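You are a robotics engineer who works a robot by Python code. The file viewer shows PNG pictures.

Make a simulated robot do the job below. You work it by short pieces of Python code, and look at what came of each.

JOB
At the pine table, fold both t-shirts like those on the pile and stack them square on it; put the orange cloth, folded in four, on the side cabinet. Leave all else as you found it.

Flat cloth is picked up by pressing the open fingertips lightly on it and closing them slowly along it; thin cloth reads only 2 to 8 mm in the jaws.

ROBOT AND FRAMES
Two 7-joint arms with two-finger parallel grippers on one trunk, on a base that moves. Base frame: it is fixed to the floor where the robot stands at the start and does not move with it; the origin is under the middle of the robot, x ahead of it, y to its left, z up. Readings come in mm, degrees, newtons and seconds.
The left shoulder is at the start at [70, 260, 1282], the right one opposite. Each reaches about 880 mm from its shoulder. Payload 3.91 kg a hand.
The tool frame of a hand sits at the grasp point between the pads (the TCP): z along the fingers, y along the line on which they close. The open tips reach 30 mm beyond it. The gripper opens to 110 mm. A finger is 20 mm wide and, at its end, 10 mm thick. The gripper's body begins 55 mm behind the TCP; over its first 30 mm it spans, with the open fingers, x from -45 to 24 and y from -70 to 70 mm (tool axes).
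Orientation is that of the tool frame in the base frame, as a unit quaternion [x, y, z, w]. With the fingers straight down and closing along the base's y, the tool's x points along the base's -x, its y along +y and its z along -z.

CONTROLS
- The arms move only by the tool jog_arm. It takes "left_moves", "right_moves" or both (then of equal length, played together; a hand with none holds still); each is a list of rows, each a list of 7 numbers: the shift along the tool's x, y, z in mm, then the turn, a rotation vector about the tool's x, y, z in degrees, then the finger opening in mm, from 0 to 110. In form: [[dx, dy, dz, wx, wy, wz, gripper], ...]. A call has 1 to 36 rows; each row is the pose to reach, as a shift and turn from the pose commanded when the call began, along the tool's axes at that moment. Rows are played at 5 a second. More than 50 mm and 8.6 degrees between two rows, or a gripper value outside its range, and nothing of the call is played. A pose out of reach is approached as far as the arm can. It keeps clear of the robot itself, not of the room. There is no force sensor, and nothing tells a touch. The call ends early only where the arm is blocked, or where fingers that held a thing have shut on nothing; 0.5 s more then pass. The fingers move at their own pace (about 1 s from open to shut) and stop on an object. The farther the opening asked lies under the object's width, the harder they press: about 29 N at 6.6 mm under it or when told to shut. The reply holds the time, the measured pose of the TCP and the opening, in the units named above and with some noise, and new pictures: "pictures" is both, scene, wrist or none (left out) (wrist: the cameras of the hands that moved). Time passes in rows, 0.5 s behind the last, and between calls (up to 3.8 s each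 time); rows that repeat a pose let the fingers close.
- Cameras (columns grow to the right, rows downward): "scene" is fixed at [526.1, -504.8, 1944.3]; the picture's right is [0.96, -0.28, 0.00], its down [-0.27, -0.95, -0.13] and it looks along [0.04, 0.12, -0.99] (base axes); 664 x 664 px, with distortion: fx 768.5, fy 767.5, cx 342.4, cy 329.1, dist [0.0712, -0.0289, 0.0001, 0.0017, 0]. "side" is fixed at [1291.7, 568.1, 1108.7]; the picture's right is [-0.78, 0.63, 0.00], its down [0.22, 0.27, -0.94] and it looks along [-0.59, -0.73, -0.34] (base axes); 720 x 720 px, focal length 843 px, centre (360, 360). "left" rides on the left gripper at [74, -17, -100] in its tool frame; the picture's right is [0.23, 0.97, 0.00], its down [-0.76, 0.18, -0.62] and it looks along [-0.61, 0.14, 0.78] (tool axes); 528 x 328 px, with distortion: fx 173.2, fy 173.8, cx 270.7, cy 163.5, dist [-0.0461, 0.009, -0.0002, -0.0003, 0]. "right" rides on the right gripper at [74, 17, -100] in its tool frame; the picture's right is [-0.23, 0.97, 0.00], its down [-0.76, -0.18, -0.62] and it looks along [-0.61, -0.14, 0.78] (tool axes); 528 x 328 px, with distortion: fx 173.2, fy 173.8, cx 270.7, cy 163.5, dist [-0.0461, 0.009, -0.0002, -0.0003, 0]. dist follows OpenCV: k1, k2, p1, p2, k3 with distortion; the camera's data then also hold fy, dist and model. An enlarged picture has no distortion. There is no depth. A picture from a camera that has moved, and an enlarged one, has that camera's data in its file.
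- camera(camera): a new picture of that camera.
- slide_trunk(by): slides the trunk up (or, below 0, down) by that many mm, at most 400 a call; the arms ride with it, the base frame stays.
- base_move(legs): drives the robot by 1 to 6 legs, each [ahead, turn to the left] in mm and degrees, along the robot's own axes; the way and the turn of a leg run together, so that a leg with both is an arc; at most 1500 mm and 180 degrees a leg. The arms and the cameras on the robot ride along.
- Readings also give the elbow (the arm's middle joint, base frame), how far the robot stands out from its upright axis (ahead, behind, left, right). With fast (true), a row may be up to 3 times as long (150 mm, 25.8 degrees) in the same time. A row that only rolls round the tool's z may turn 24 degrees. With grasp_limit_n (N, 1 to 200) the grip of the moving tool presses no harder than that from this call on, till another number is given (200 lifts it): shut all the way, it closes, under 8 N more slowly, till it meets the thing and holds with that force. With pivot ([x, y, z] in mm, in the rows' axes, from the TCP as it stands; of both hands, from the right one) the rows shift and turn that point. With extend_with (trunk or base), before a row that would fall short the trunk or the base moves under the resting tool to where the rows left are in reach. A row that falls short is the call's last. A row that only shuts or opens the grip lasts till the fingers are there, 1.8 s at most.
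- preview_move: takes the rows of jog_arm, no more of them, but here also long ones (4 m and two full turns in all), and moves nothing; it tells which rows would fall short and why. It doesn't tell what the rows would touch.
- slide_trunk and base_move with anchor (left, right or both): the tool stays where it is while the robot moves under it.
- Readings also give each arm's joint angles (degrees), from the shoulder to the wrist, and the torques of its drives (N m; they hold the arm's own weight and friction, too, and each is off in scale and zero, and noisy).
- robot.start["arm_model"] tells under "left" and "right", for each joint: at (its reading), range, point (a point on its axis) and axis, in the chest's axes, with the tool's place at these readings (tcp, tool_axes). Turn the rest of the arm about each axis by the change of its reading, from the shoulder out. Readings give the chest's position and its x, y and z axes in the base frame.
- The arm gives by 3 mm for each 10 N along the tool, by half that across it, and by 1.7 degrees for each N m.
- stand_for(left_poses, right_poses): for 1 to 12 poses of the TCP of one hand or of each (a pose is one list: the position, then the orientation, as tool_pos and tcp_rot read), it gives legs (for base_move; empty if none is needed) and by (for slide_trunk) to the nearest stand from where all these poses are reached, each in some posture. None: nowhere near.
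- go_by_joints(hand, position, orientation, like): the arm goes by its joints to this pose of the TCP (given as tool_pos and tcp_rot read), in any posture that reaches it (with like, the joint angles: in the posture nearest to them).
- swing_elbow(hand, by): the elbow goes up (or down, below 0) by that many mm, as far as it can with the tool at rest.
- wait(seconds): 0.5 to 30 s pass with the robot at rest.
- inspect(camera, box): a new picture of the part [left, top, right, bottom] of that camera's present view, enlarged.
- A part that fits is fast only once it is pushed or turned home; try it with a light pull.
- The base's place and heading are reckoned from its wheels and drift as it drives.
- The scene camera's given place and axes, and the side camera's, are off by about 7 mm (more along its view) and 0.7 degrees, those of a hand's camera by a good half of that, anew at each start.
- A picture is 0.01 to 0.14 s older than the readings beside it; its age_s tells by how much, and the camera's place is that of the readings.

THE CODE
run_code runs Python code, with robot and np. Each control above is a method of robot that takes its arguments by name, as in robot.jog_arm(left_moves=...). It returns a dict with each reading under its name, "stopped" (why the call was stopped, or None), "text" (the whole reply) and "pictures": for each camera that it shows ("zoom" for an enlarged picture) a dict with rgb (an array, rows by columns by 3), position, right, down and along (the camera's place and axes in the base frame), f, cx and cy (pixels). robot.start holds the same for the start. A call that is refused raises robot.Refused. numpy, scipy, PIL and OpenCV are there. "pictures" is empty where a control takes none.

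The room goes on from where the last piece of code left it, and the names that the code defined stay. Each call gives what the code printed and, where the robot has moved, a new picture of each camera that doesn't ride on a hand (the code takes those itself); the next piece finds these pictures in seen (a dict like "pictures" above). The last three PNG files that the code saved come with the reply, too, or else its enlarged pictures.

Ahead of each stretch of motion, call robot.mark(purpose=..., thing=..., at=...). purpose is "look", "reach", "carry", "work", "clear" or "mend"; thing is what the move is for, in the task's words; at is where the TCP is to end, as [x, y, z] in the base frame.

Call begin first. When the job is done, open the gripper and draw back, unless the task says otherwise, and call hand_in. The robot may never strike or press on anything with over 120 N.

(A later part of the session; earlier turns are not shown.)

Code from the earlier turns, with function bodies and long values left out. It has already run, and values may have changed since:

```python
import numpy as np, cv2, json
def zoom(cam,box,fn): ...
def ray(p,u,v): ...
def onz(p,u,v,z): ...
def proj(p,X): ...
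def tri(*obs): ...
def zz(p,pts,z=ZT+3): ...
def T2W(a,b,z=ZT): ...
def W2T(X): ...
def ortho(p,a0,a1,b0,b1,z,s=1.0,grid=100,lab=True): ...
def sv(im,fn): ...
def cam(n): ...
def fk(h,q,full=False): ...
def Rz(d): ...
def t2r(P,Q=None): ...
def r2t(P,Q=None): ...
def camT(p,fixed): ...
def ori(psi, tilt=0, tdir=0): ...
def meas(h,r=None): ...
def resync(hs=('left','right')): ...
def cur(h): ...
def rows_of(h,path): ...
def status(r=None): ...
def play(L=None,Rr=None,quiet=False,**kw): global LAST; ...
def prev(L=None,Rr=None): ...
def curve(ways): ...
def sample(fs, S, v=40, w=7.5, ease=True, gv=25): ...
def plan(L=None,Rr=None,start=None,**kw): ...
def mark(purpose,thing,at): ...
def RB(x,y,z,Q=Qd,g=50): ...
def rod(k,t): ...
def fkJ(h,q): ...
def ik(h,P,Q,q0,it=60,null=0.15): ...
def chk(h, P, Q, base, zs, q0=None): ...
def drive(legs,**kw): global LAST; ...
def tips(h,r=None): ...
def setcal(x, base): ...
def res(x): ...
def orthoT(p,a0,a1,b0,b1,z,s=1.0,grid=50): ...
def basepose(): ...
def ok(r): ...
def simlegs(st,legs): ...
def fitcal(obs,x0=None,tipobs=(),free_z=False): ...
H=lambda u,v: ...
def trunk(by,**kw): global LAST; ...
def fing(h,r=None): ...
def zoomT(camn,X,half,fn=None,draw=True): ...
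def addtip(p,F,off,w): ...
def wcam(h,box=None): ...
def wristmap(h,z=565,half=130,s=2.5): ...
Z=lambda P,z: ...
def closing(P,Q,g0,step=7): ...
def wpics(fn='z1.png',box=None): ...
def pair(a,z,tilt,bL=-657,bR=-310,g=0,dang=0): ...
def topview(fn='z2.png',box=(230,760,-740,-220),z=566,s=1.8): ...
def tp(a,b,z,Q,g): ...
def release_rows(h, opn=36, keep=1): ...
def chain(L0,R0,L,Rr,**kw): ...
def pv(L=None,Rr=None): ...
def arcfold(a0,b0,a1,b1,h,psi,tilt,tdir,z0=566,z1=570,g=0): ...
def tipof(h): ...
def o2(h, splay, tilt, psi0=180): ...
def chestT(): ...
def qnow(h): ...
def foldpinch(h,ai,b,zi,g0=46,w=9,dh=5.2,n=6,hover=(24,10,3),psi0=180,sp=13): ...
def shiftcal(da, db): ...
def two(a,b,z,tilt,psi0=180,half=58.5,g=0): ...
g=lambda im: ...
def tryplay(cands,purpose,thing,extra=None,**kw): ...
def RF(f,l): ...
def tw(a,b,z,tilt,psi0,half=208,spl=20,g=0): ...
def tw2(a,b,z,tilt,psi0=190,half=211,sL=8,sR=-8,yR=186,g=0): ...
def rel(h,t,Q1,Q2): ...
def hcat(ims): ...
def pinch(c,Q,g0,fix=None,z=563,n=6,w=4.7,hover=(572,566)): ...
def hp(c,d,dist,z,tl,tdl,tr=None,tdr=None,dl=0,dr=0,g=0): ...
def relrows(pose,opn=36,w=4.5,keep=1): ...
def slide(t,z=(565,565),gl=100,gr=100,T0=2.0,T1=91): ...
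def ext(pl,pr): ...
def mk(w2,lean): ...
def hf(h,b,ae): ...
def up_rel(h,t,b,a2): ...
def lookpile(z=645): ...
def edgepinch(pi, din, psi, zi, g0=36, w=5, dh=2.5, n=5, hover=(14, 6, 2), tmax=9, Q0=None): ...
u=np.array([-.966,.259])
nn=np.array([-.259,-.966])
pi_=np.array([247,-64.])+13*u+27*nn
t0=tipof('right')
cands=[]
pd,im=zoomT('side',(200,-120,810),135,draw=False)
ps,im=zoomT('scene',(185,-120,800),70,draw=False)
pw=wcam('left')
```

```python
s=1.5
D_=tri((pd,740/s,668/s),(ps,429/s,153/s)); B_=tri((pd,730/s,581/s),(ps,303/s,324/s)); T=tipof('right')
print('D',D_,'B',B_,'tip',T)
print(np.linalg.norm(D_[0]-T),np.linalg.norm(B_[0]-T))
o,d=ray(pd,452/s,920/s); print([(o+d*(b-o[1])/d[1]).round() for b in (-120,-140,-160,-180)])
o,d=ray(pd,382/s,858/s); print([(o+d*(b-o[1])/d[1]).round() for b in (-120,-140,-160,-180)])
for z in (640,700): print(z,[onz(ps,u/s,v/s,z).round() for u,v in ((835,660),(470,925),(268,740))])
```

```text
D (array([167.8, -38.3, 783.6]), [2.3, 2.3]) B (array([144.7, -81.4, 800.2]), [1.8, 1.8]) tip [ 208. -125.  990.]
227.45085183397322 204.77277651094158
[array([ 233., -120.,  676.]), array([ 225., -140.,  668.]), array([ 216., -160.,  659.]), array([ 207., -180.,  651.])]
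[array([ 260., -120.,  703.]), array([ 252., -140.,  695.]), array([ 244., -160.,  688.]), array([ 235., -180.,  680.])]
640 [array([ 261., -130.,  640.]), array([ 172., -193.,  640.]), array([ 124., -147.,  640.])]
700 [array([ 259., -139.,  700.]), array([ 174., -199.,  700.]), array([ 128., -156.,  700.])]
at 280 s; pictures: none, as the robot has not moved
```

```python
def oriT(psi,tilt,tdir): return ori(psi,tilt,tdir)
Lw=[tp(560,-600,735,o2('left',8,10,195),40),tp(585,-630,725,o2('left',8,8,195),38),tp(600,-645,715,o2('left',8,6,195),36)]
def layC(C,dirn=55,psi0=325,psi1=280):
    u=np.array([np.cos(np.radians(dirn)),np.sin(np.radians(dirn))]); C=np.array(C,float)
    return [tp(*(C+u*s),z,ori(psi0+(psi1-psi0)*f,t,185),0) for s,z,f,t in ((45,865,0,26),(125,790,.1,20),(205,712,.45,14),(275,635,.85,12),(320,580,1,14))]
for C in ((372,-545),(380,-520),(390,-500)):
  for tl_,td in ((30,180),(36,195)):
    pl,pr=plan(Lw,[tp(275,-280,995,ori(275,36,175),0),tp(C[0]-35,C[1]+85,965,ori(310,tl_+3,td),0),tp(*C,908,ori(325,tl_,td),0)],v=34,w=6.5)
    l2,r2=chain(pl,pr,None,layC(C),v=30)
    print(C,tl_,len(pr),pv(l2,r2)[:220])
```

```text
(372, -545) 30 16 every row is in reach
(372, -545) 36 16 every row is in reach
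(380, -520) 30 15 every row is in reach
(380, -520) 36 15 every row is in reach
(390, -500) 30 15 every row is in reach
(390, -500) 36 15 every row is in reach
at 284 s; pictures: scene, side
```

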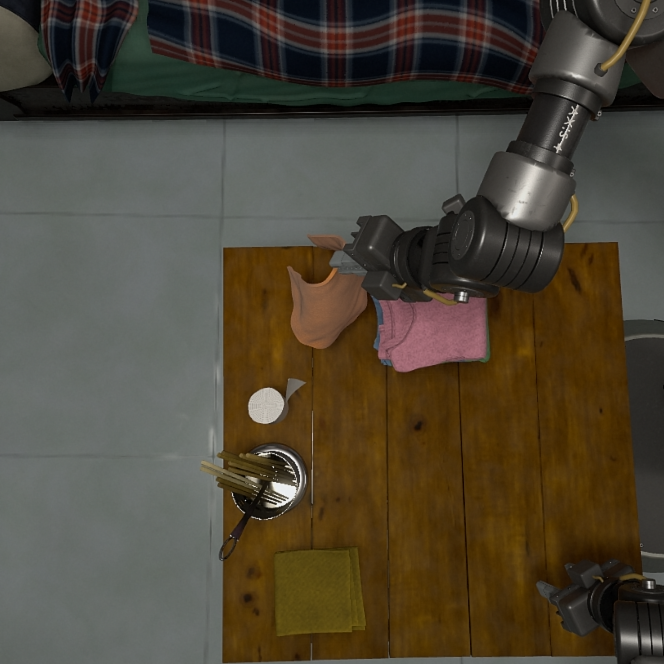

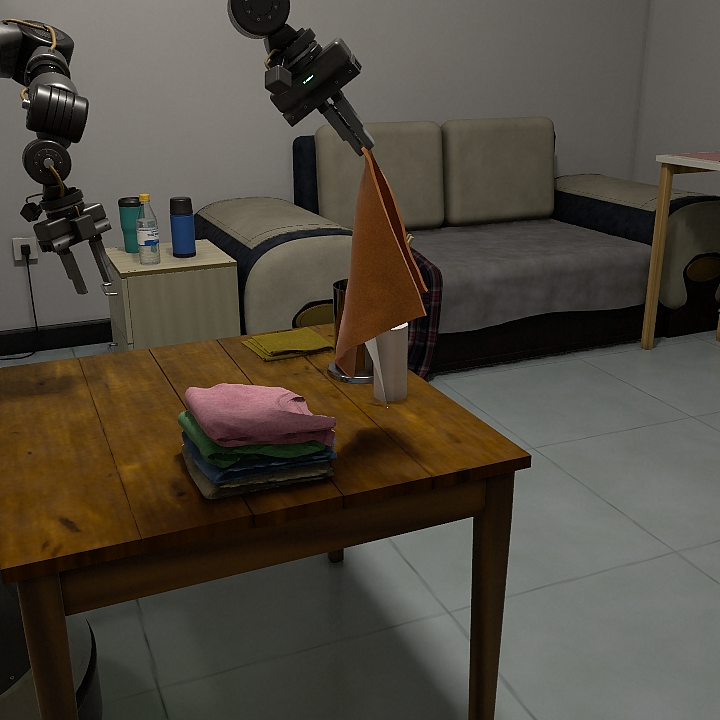

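```python
C=(372,-550)
pl,pr=plan(Lw,[tp(275,-280,995,ori(275,36,175),0),tp(C[0]-35,C[1]+85,965,ori(310,33,180),0),tp(*C,908,ori(325,30,180),0)],v=32,w=6.5)
r=tryplay([(pl,pr)],'carry','orange cloth',extra=lambda a,b:chain(a,b,None,layC(C),v=30))
def lookhang():
    global pd,ps,pw
    pd,im=zoomT('side',tipof('right')-[0,0,165],120,draw=False); sv(cv2.resize(g(im),None,fx=1.3,fy=1.3,interpolation=cv2.INTER_CUBIC),'z3.png')
    ps,im=topview('z2.png',box=(230,520,-680,-400),z=720,s=3)
    pw=wcam('left'); wpics()
lookhang()
```

```text
0 17 every row is in reach
left tcp [ 604.1 -648.5  744.6] err [-0.  -0.3  0.1] ang 0.3 w 36.7 q [79, 32, -118, 129, -60, -35, 89] elb [ 626. -902. 1088.]
right tcp [ 388.2 -549.9  933.3] err [ 1.2  0.1 -0.6] ang 0.2 w 3.1 q [113, -17, -120, 94, -69, -5, 69] elb [ 471. -360. 1291.]
t 288.0 chest [ 893. -375. 1167.] stopped None
at 289 s; pictures: scene, side, z3.png, z2.png, z1.png
```

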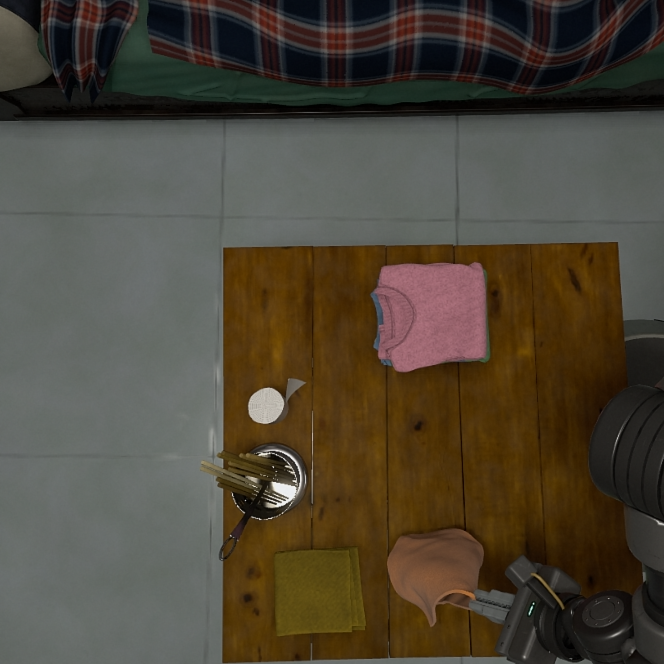

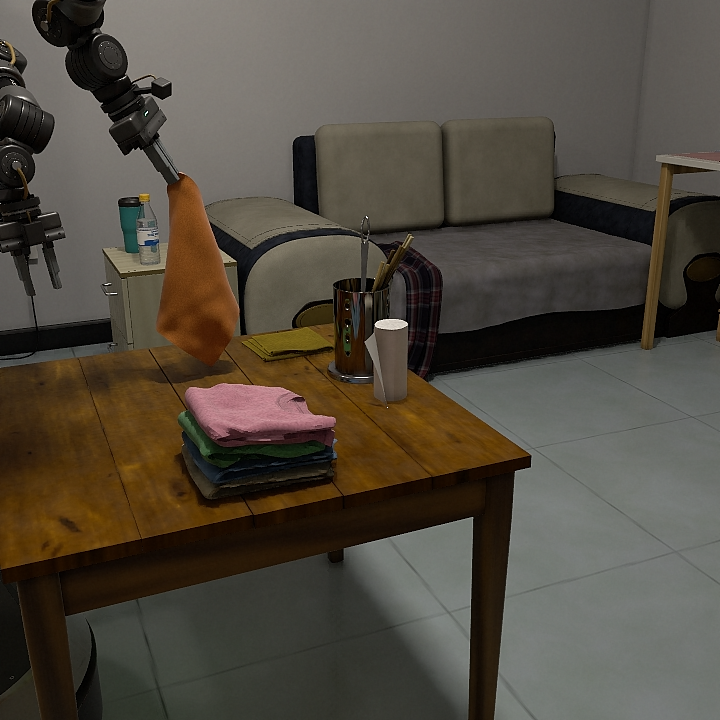

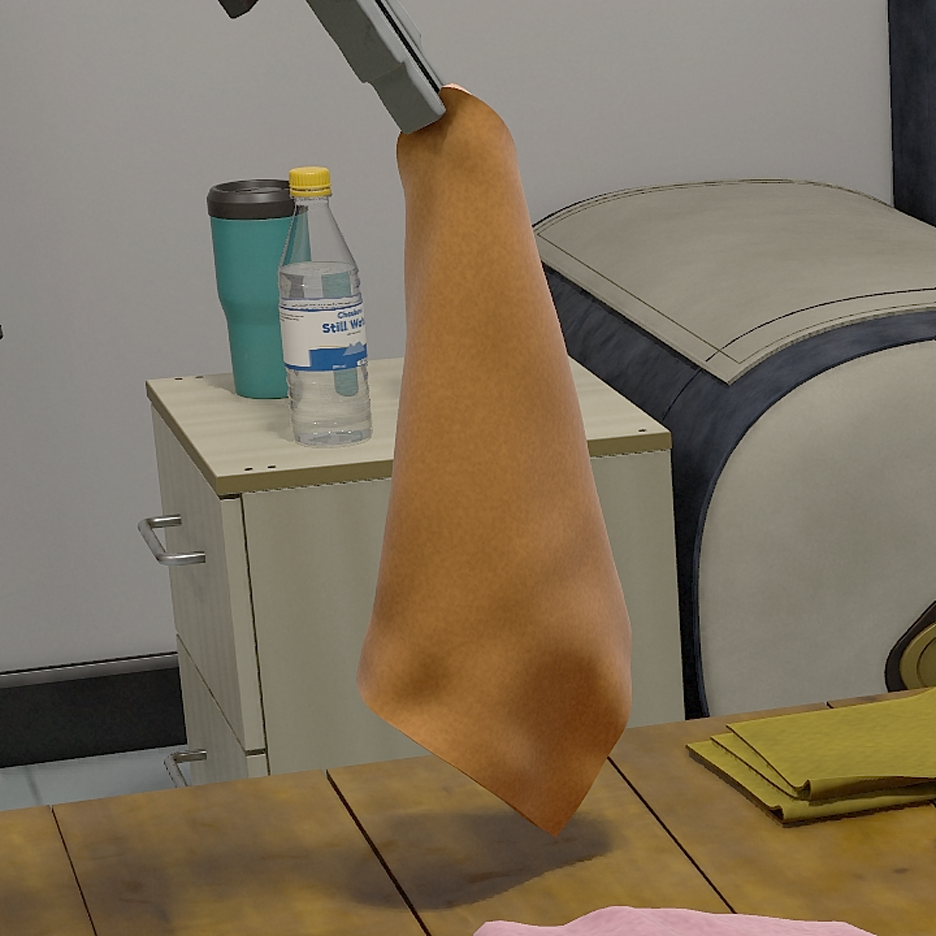

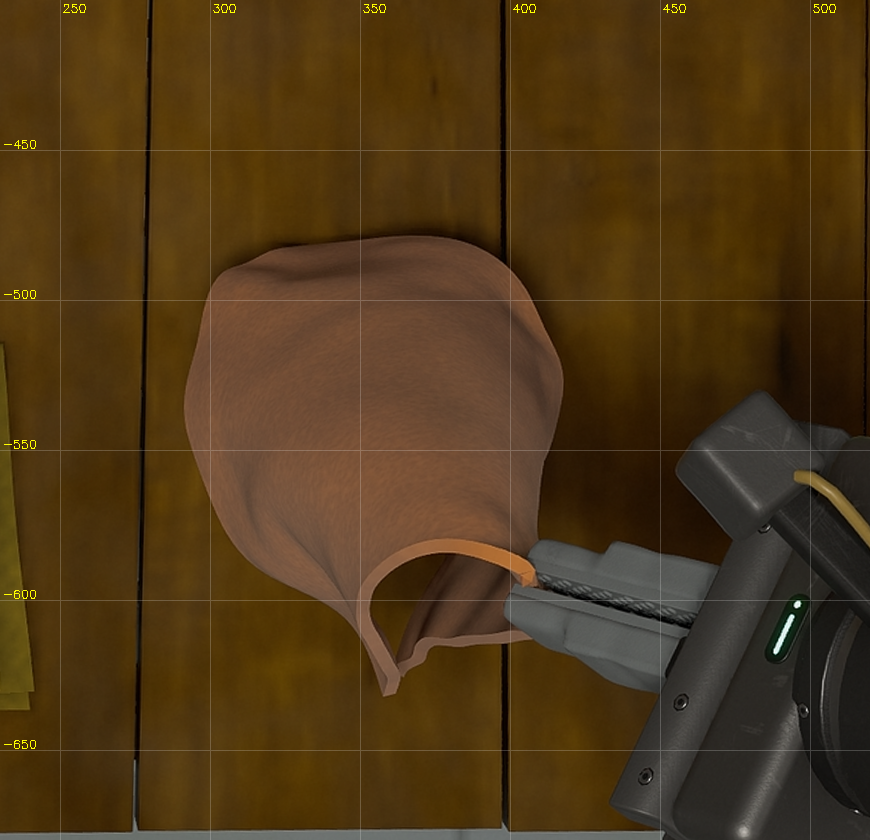

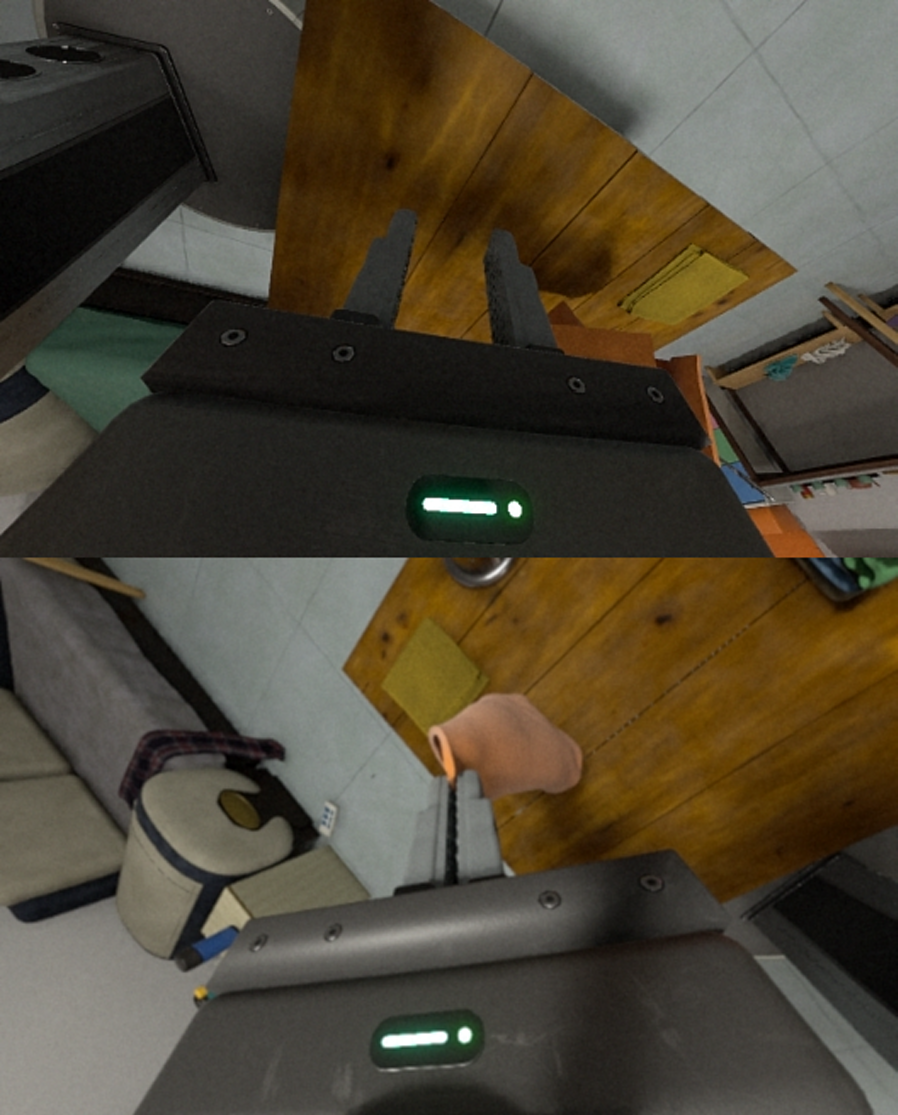

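```python
ps,im=topview('z2.png',box=(230,520,-680,-400),z=720,s=3)
pd,im=zoomT('side',tipof('right')-[0,0,165],120,draw=False); sv(g(im),'z3.png')
```

```text
at 293 s; pictures: z2.png, z3.png
```

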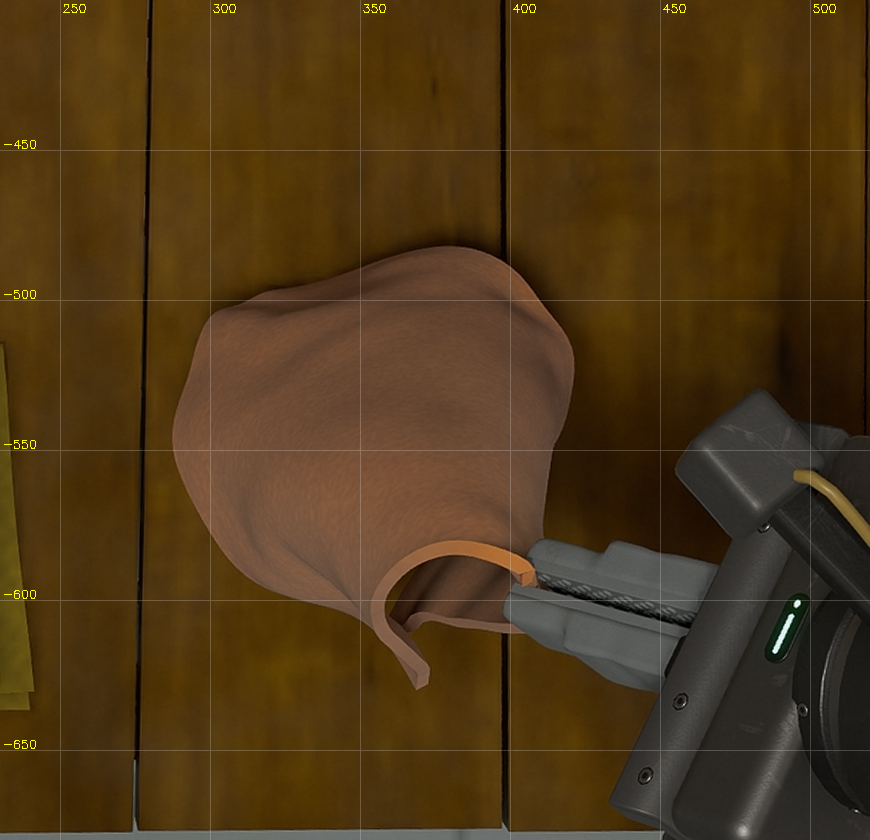

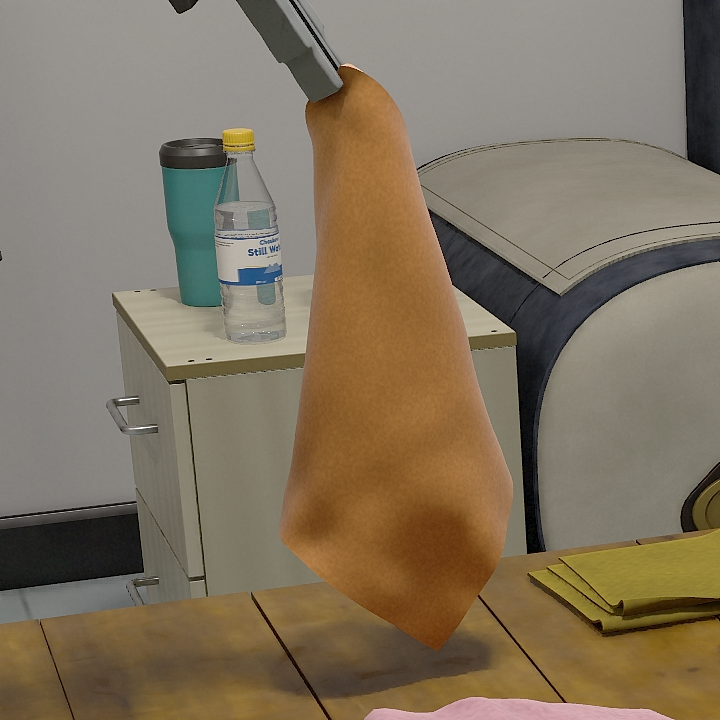

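```python
u=np.array([np.cos(np.radians(58)),np.sin(np.radians(58))]); C=np.array([360,-560.])
W=[tp(370,-553,905,ori(306,29,180),0)]+[tp(*(C+u*s),z,ori(ps_,t,183),0) for s,z,ps_,t in ((40,876,301,27),(105,812,300,23),(172,745,297,18),(236,678,292,15))]
pr=plan(None,W,v=24,w=5)[1]
r=tryplay([(None,pr)],'work','orange cloth')
pd,im=zoomT('side',(450,-430,620),130,draw=False); sv(g(im),'z3.png'); topview(); wpics()
```

```text
0 19 every row is in reach
left tcp [ 604.  -648.4  744.7] err [-0.1 -0.2  0.2] ang 0.3 w 36.7 q [79, 32, -118, 129, -60, -35, 89] elb [ 627. -902. 1088.]
right tcp [ 492.6 -359.1  706.9] err [-0.2  0.4 -0. ] ang 0.4 w 3.1 q [81, 4, -129, 116, -67, -38, 106] elb [ 397. -235. 1087.]
t 299.6 chest [ 893. -375. 1167.] stopped None
at 300 s; pictures: scene, side, z3.png, z2.png, z1.png
```

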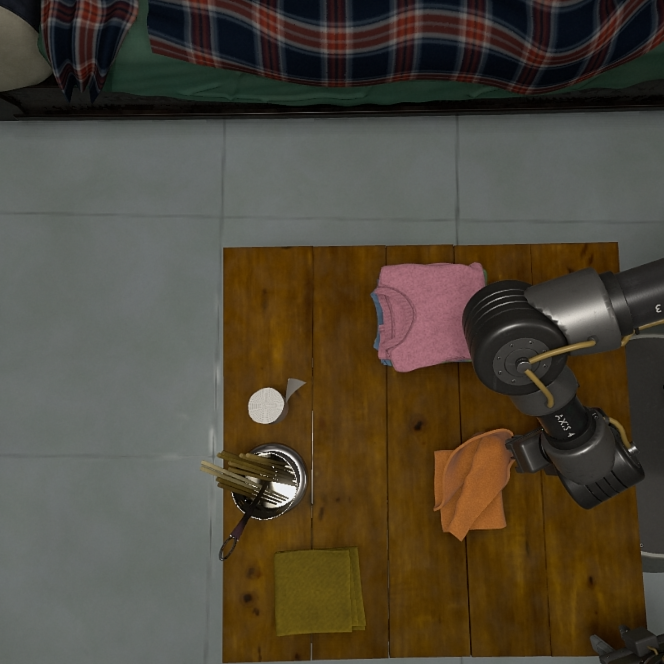

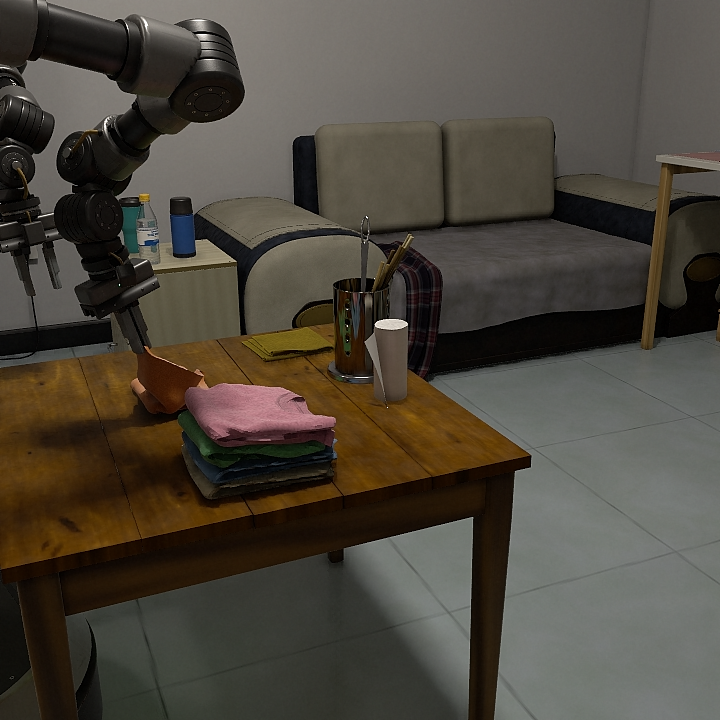

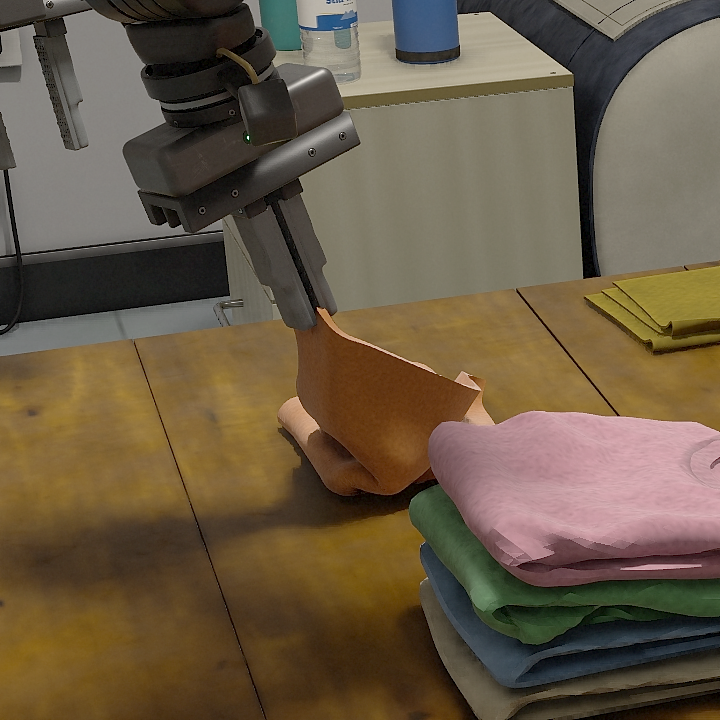

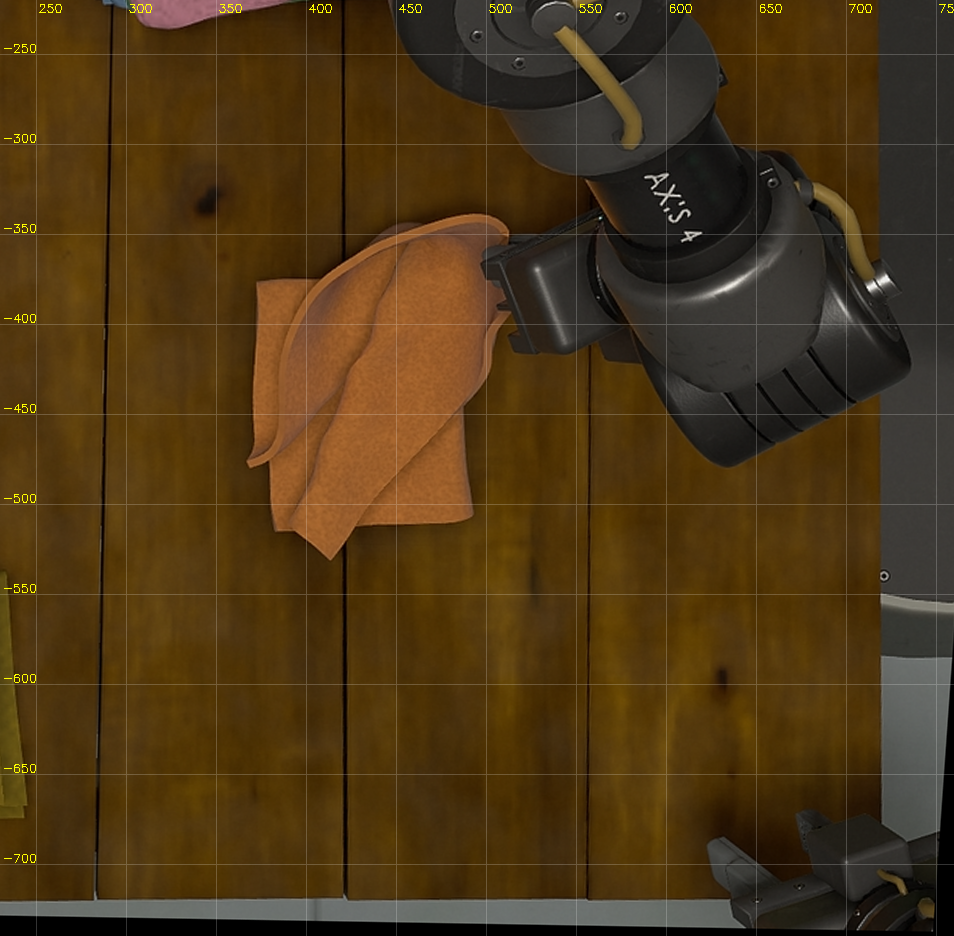

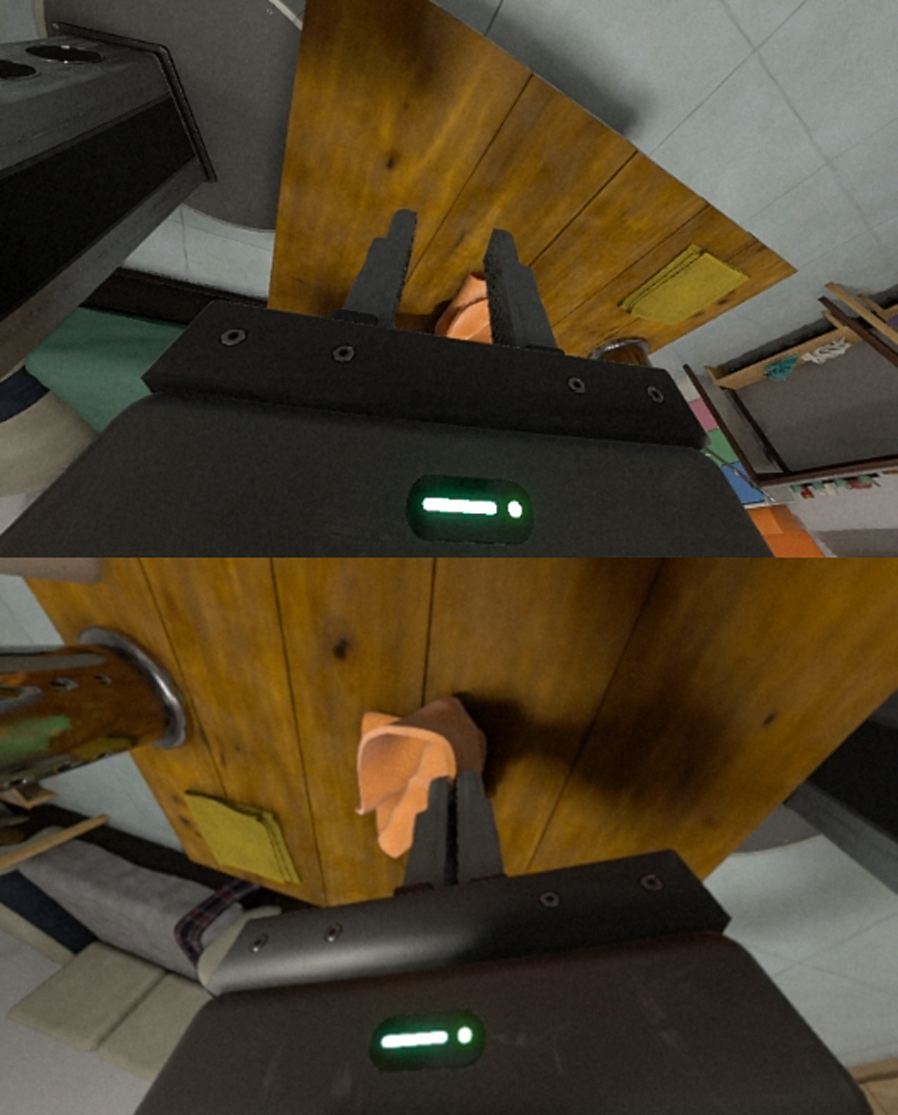

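```python
ps,im=zoomT('scene',(440,-440,590),66,draw=False); sv(cv2.resize(g(im),None,fx=1.6,fy=1.6,interpolation=cv2.INTER_CUBIC),'z1.png')
pd,im=zoomT('side',(440,-440,615),60,draw=False); sv(cv2.resize(g(im),None,fx=1.4,fy=1.4,interpolation=cv2.INTER_CUBIC),'z3.png')
pr_=wcam('right',[170,75,340,181]); pl_=wcam('left',[225,140,345,214]); sv(cv2.resize(np.vstack([g(pr_['rgb']),g(pl_['rgb'])]),None,fx=1.8,fy=1.8,interpolation=cv2.INTER_CUBIC),'z2.png')
```

```text
at 300 s; pictures: z1.png, z3.png, z2.png
```

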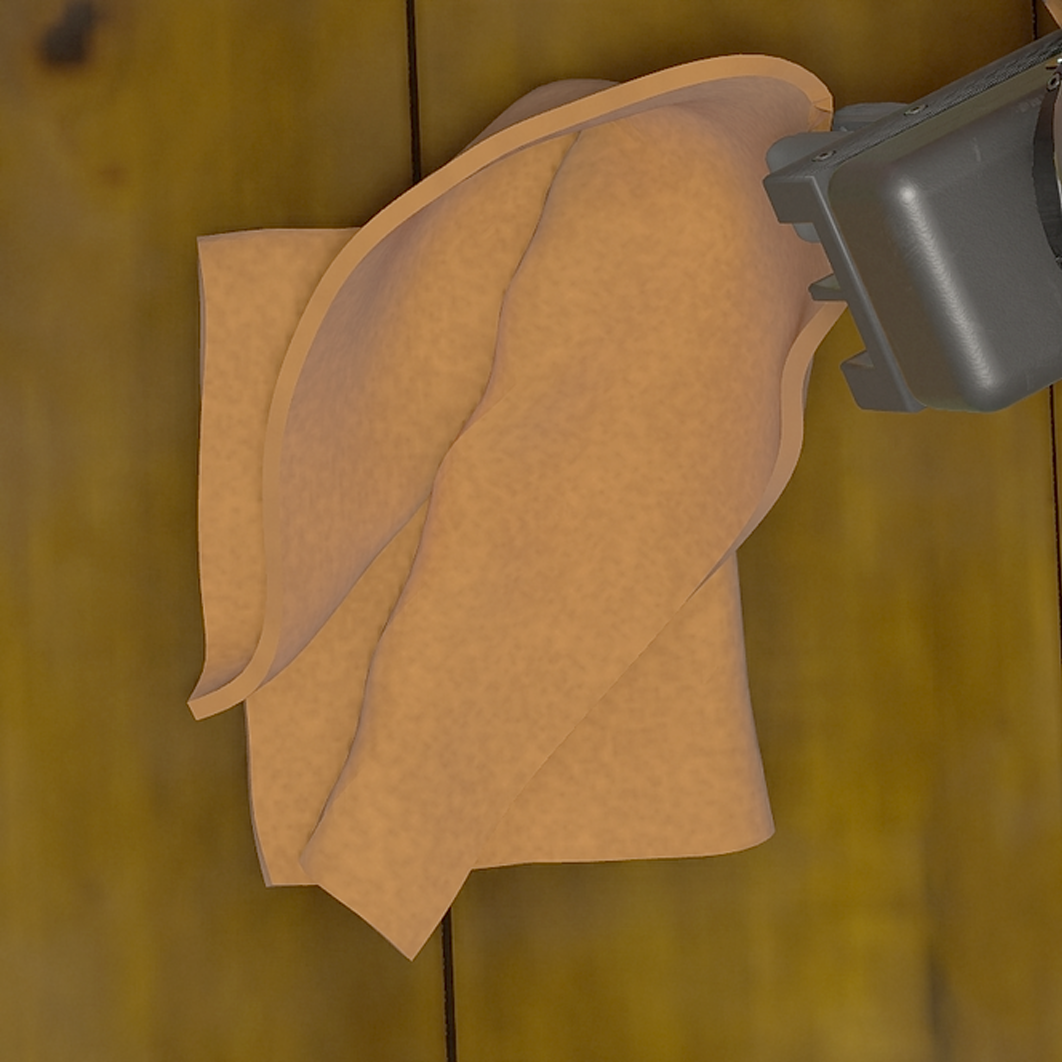

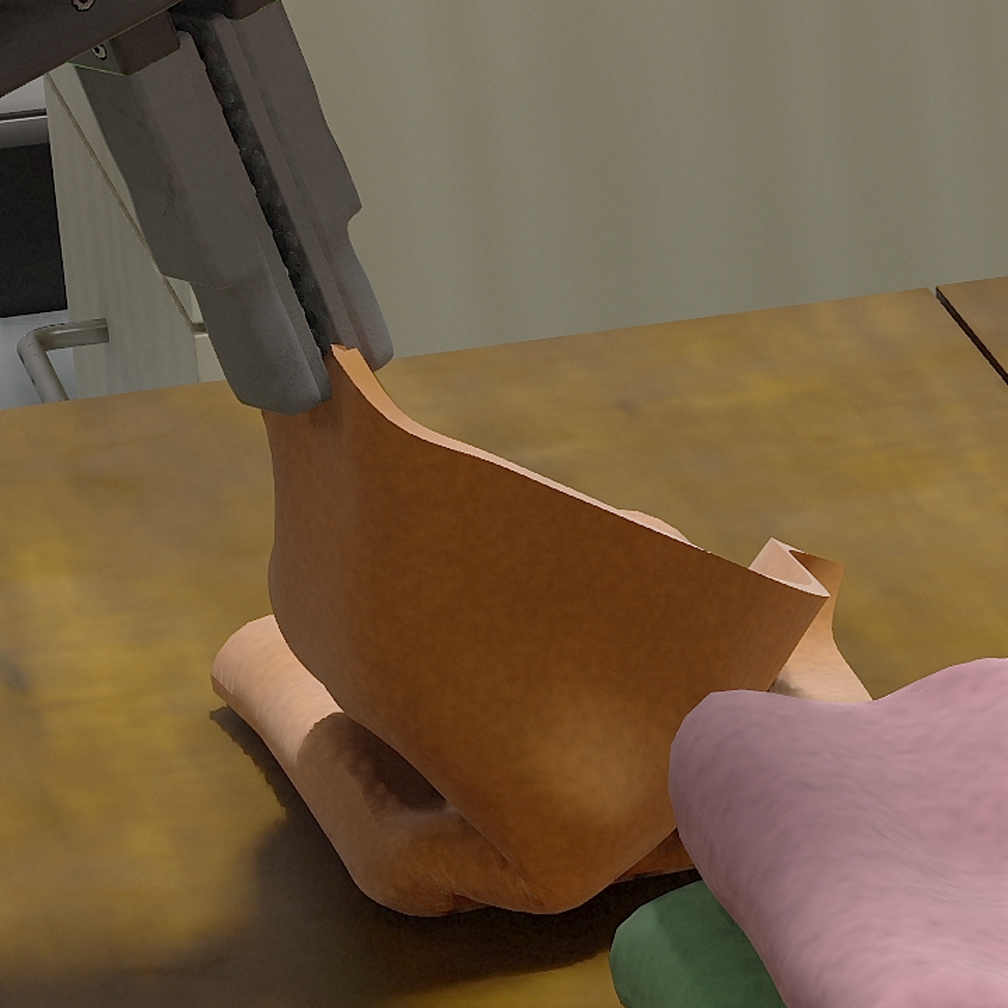

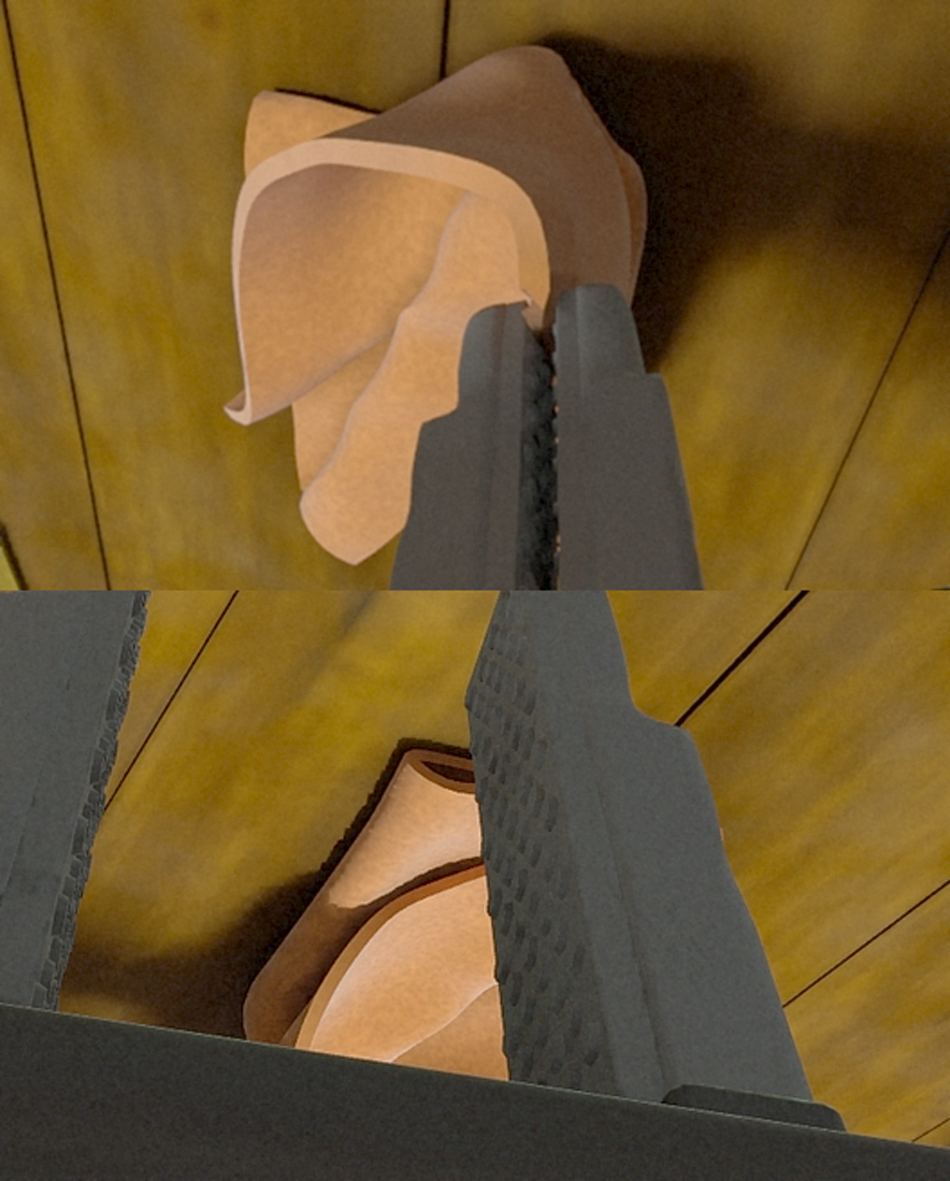

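```python
print('B',tri((ps,411/1.6,960/1.6),(pr_,355/1.8,565/1.8)))
print('Zfold',tri((ps,301/1.6,862/1.6),(pr_,301/1.8,500/1.8)))
print('D',tri((ps,190/1.6,703/1.6),(pr_,225/1.8,408/1.8)),tri((ps,190/1.6,703/1.6),(pd,840/1.4,561/1.4)))
print('NW',tri((ps,198/1.6,238/1.6),(pr_,258/1.8,95/1.8)))
print('SE',tri((ps,773/1.6,832/1.6),(pd,214/1.4,675/1.4)),tri((ps,773/1.6,832/1.6),(pl_,405/1.8,(755-590)/1.8)))
print('kink',tri((ps,470/1.6,415/1.6),(pr_,398/1.8,316/1.8)))
for uv in ((470,871),(560,740),(267,885)): print(uv,onz(ps,uv[0]/1.6,uv[1]/1.6,578).round(1))
print(tipof('right'))
```

```text
B (array([ 409.1, -527.9,  577.5]), [3.3, 3.3])
Zfold (array([ 386.9, -507.2,  575.3]), [3.1, 3.1])
D (array([ 363.7, -472.5,  581.3]), [3.1, 3.1]) (array([ 366.4, -475. ,  580.1]), [0.3, 0.3])
NW (array([ 371.5, -374.7,  567.5]), [2.2, 2.2])
SE (array([ 492.4, -505.9,  563.6]), [0.9, 0.9]) (array([ 492. , -503.9,  575.3]), [1.3, 1.3])
kink (array([ 425.2, -413.1,  593.1]), [1.8, 1.8])
(470, 871) [ 425.2 -511.3  578. ]
(560, 740) [ 445.5 -484.2  578. ]
(267, 885) [ 381.6 -513.5  578. ]
[ 485.06094636 -359.86064931  678.        ]
at 300 s; pictures: none, as the robot has not moved
```

```python
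def lowpose(E,Q,gg,cmd=None):
    y=Q[:,1]*np.sign(Q[2,1]); c=np.array(E,float)+y*gg/2
    return tp(*c,Q,gg if cmd is None else cmd)
QB=ori(10,45,100); dB=np.array([np.cos(np.radians(100)),np.sin(np.radians(100)),0])
B0=np.array([410,-528,572.])
cands=[]
for mid,tm in (((505,-615,665),22),((520,-600,660),15),((490,-640,670),28)):
    cands.append(plan([tp(*mid,ori(58,tm,115),32),lowpose(B0-dB*45+[0,0,25],ori(16,42,100),30),lowpose(B0-dB*16+[0,0,4],QB,30)],None,v=36))
r=tryplay(cands,'reach','orange cloth',extra=lambda a,b:(a+[lowpose(B0+dB*14,QB,30),lowpose(B0+dB*18,QB,4,0)],None))
pl_=wcam('left',[190,55,370,167]); pr_=wcam('right',[170,110,290,184]); ps,im=zoomT('scene',(410,-530,577),35); 
sv(cv2.resize(g(pl_['rgb']),None,fx=2,fy=2,interpolation=cv2.INTER_CUBIC),'z1.png'); sv(g(im),'z2.png'); sv(wristmap('left',577,80,5),'z3.png')
```

```text
0 15 every row is in reach
left tcp [ 414.8 -553.7  607.5] err [ 0.2  0.5 -0.3] ang 0.3 w 30.4 q [61, 16, -120, 61, -12, 24, -41] elb [ 606. -802.  974.]
right tcp [ 493.4 -359.8  706.9] err [ 0.6 -0.3 -0. ] ang 0.5 w 3.1 q [81, 4, -129, 116, -67, -38, 106] elb [ 397. -236. 1087.]
t 303.0 chest [ 893. -376. 1166.] stopped None
at 303 s; pictures: scene, side, z1.png, z2.png, z3.png
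```

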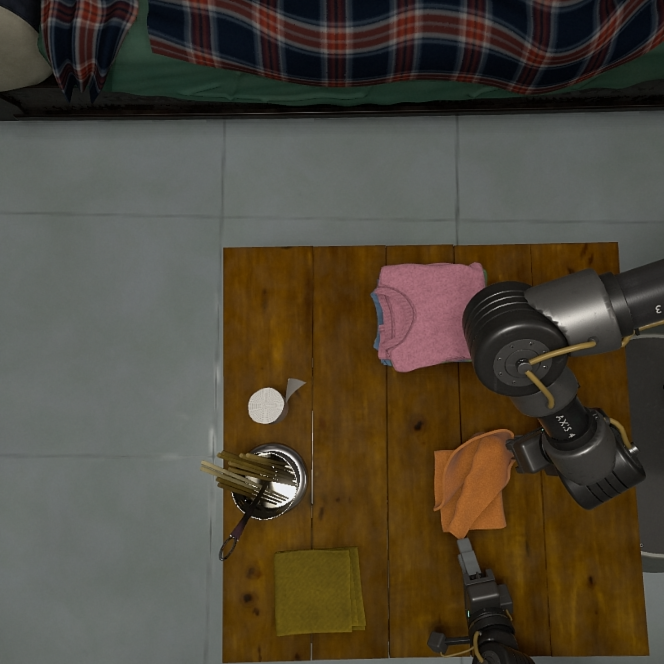

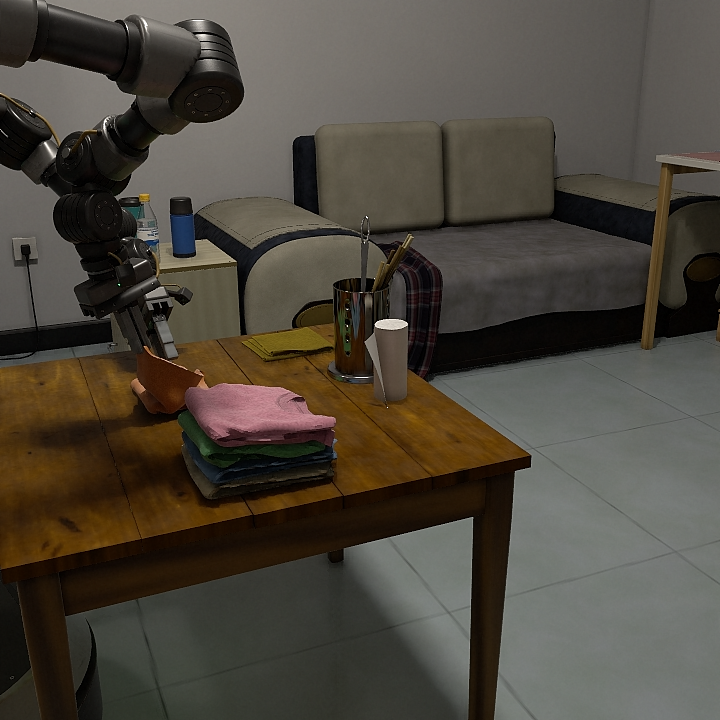

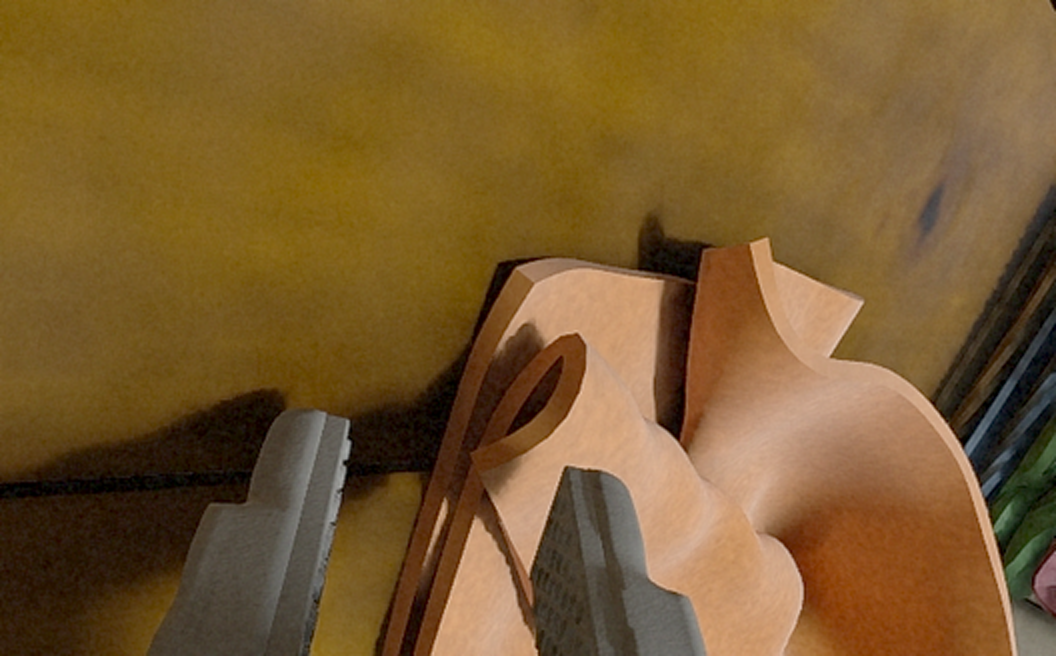

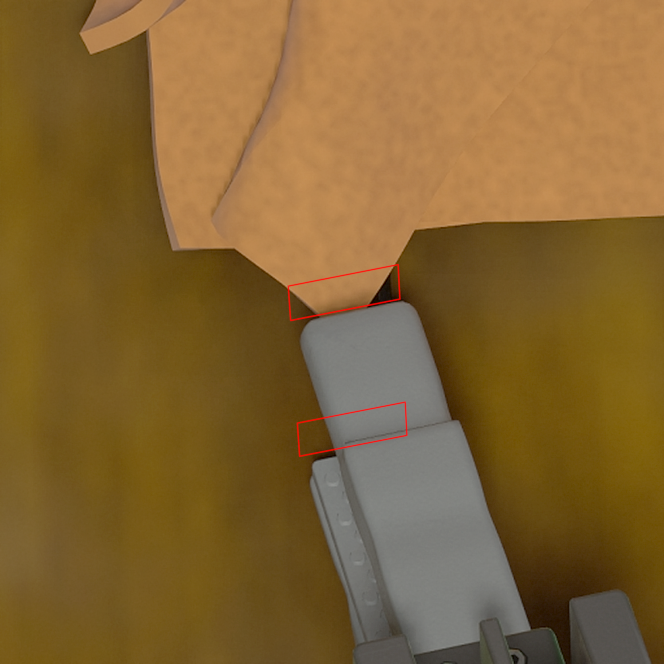

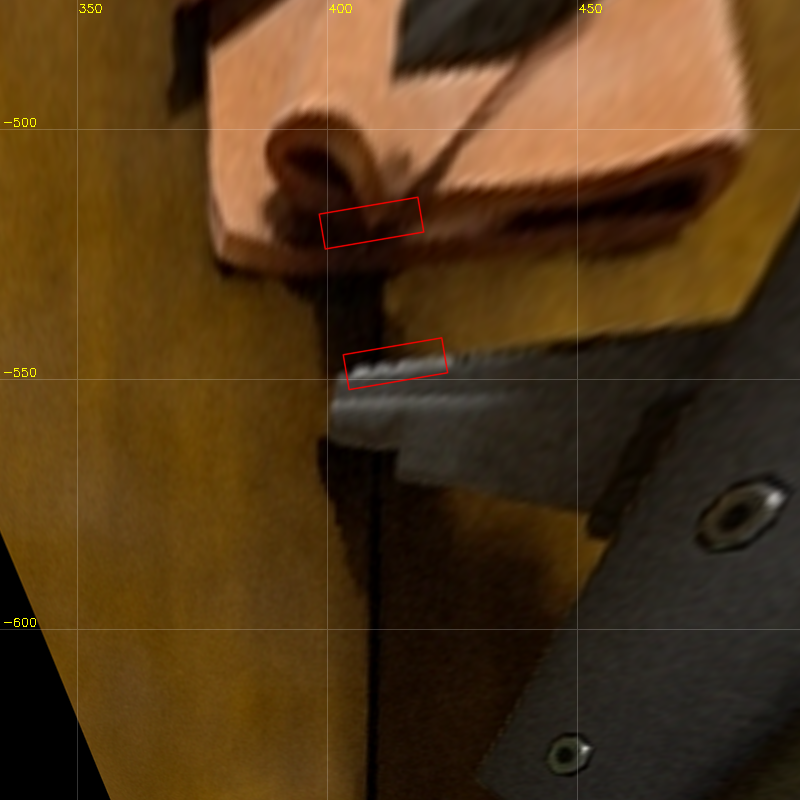

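```python
off=np.array([2.5,-6.0,0])
q=dict(pl_); q['position']=pl_['position']+off
for nm,uv,X in (('B top',(483,471),(410.5,-528.5,577)),('B bottom',(472,456),(410.5,-528.5,577)),('Z',(583,340),(388,-508,577)),('C',(534,283),(381.6,-513.5,572))):
    print(nm,tri((ps,*proj(ps,np.array(X,float))[0]),(q,uv[0]/2,uv[1]/2)))
for F in fing('left'): print(F.round(1), (proj(pl_,F)*2).round())
```

```text
B top (array([ 410.6, -528. ,  582.6]), [0.9, 0.9])
B bottom (array([ 410.3, -528.2,  579.6]), [0.1, 0.1])
Z (array([ 389.3, -508.1,  578. ]), [1.4, 1.4])
C (array([ 383.7, -514.1,  568.8]), [1.6, 1.6])
[[ 422.9 -541.7  575.6]
 [ 403.2 -545.1  575.6]
 [ 404.3 -552.   568.5]
 [ 424.1 -548.7  568.5]] [[341. 535.]
 [362. 420.]
 [292. 405.]
 [277. 523.]]
[[ 419.3 -520.5  597.1]
 [ 399.6 -523.9  597.1]
 [ 398.4 -516.9  604.2]
 [ 418.1 -513.5  604.2]] [[530. 572.]
 [566. 463.]
 [631. 476.]
 [590. 583.]]
at 303 s; pictures: none, as the robot has not moved
```

```python
B1=np.array([408,-522,574.])
pl=[lowpose(B1-dB*9,QB,30),lowpose(B1+dB*3,QB,29),lowpose(B1+dB*12+[0,0,.7],QB,26),lowpose(B1+dB*16+[0,0,1.5],QB,17),lowpose(B1+dB*17+[0,0,2],QB,9,6)]+[lowpose(B1+dB*17+[0,0,2],QB,4,0)]*3
r=tryplay([(pl,None)],'reach','orange cloth')
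pl_=wcam('left',[190,55,370,167]); ps,im=zoomT('scene',(410,-520,577),35,draw=False); 
sv(cv2.resize(g(pl_['rgb']),None,fx=2,fy=2,interpolation=cv2.INTER_CUBIC),'z1.png'); sv(g(im),'z2.png')
```

```text
0 8 every row is in reach
left tcp [ 408.3 -524.4  599. ] err [-0.2  0.3  0.4] ang 0.4 w 2.7 q [60, 12, -119, 57, -12, 24, -41] elb [ 602. -776.  963.]
right tcp [ 493.3 -359.5  706.8] err [ 0.5 -0.  -0.1] ang 0.5 w 3.1 q [81, 4, -129, 116, -67, -38, 106] elb [ 397. -236. 1087.]
t 304.7 chest [ 893. -375. 1166.] stopped None
at 305 s; pictures: scene, side, z1.png, z2.png
```

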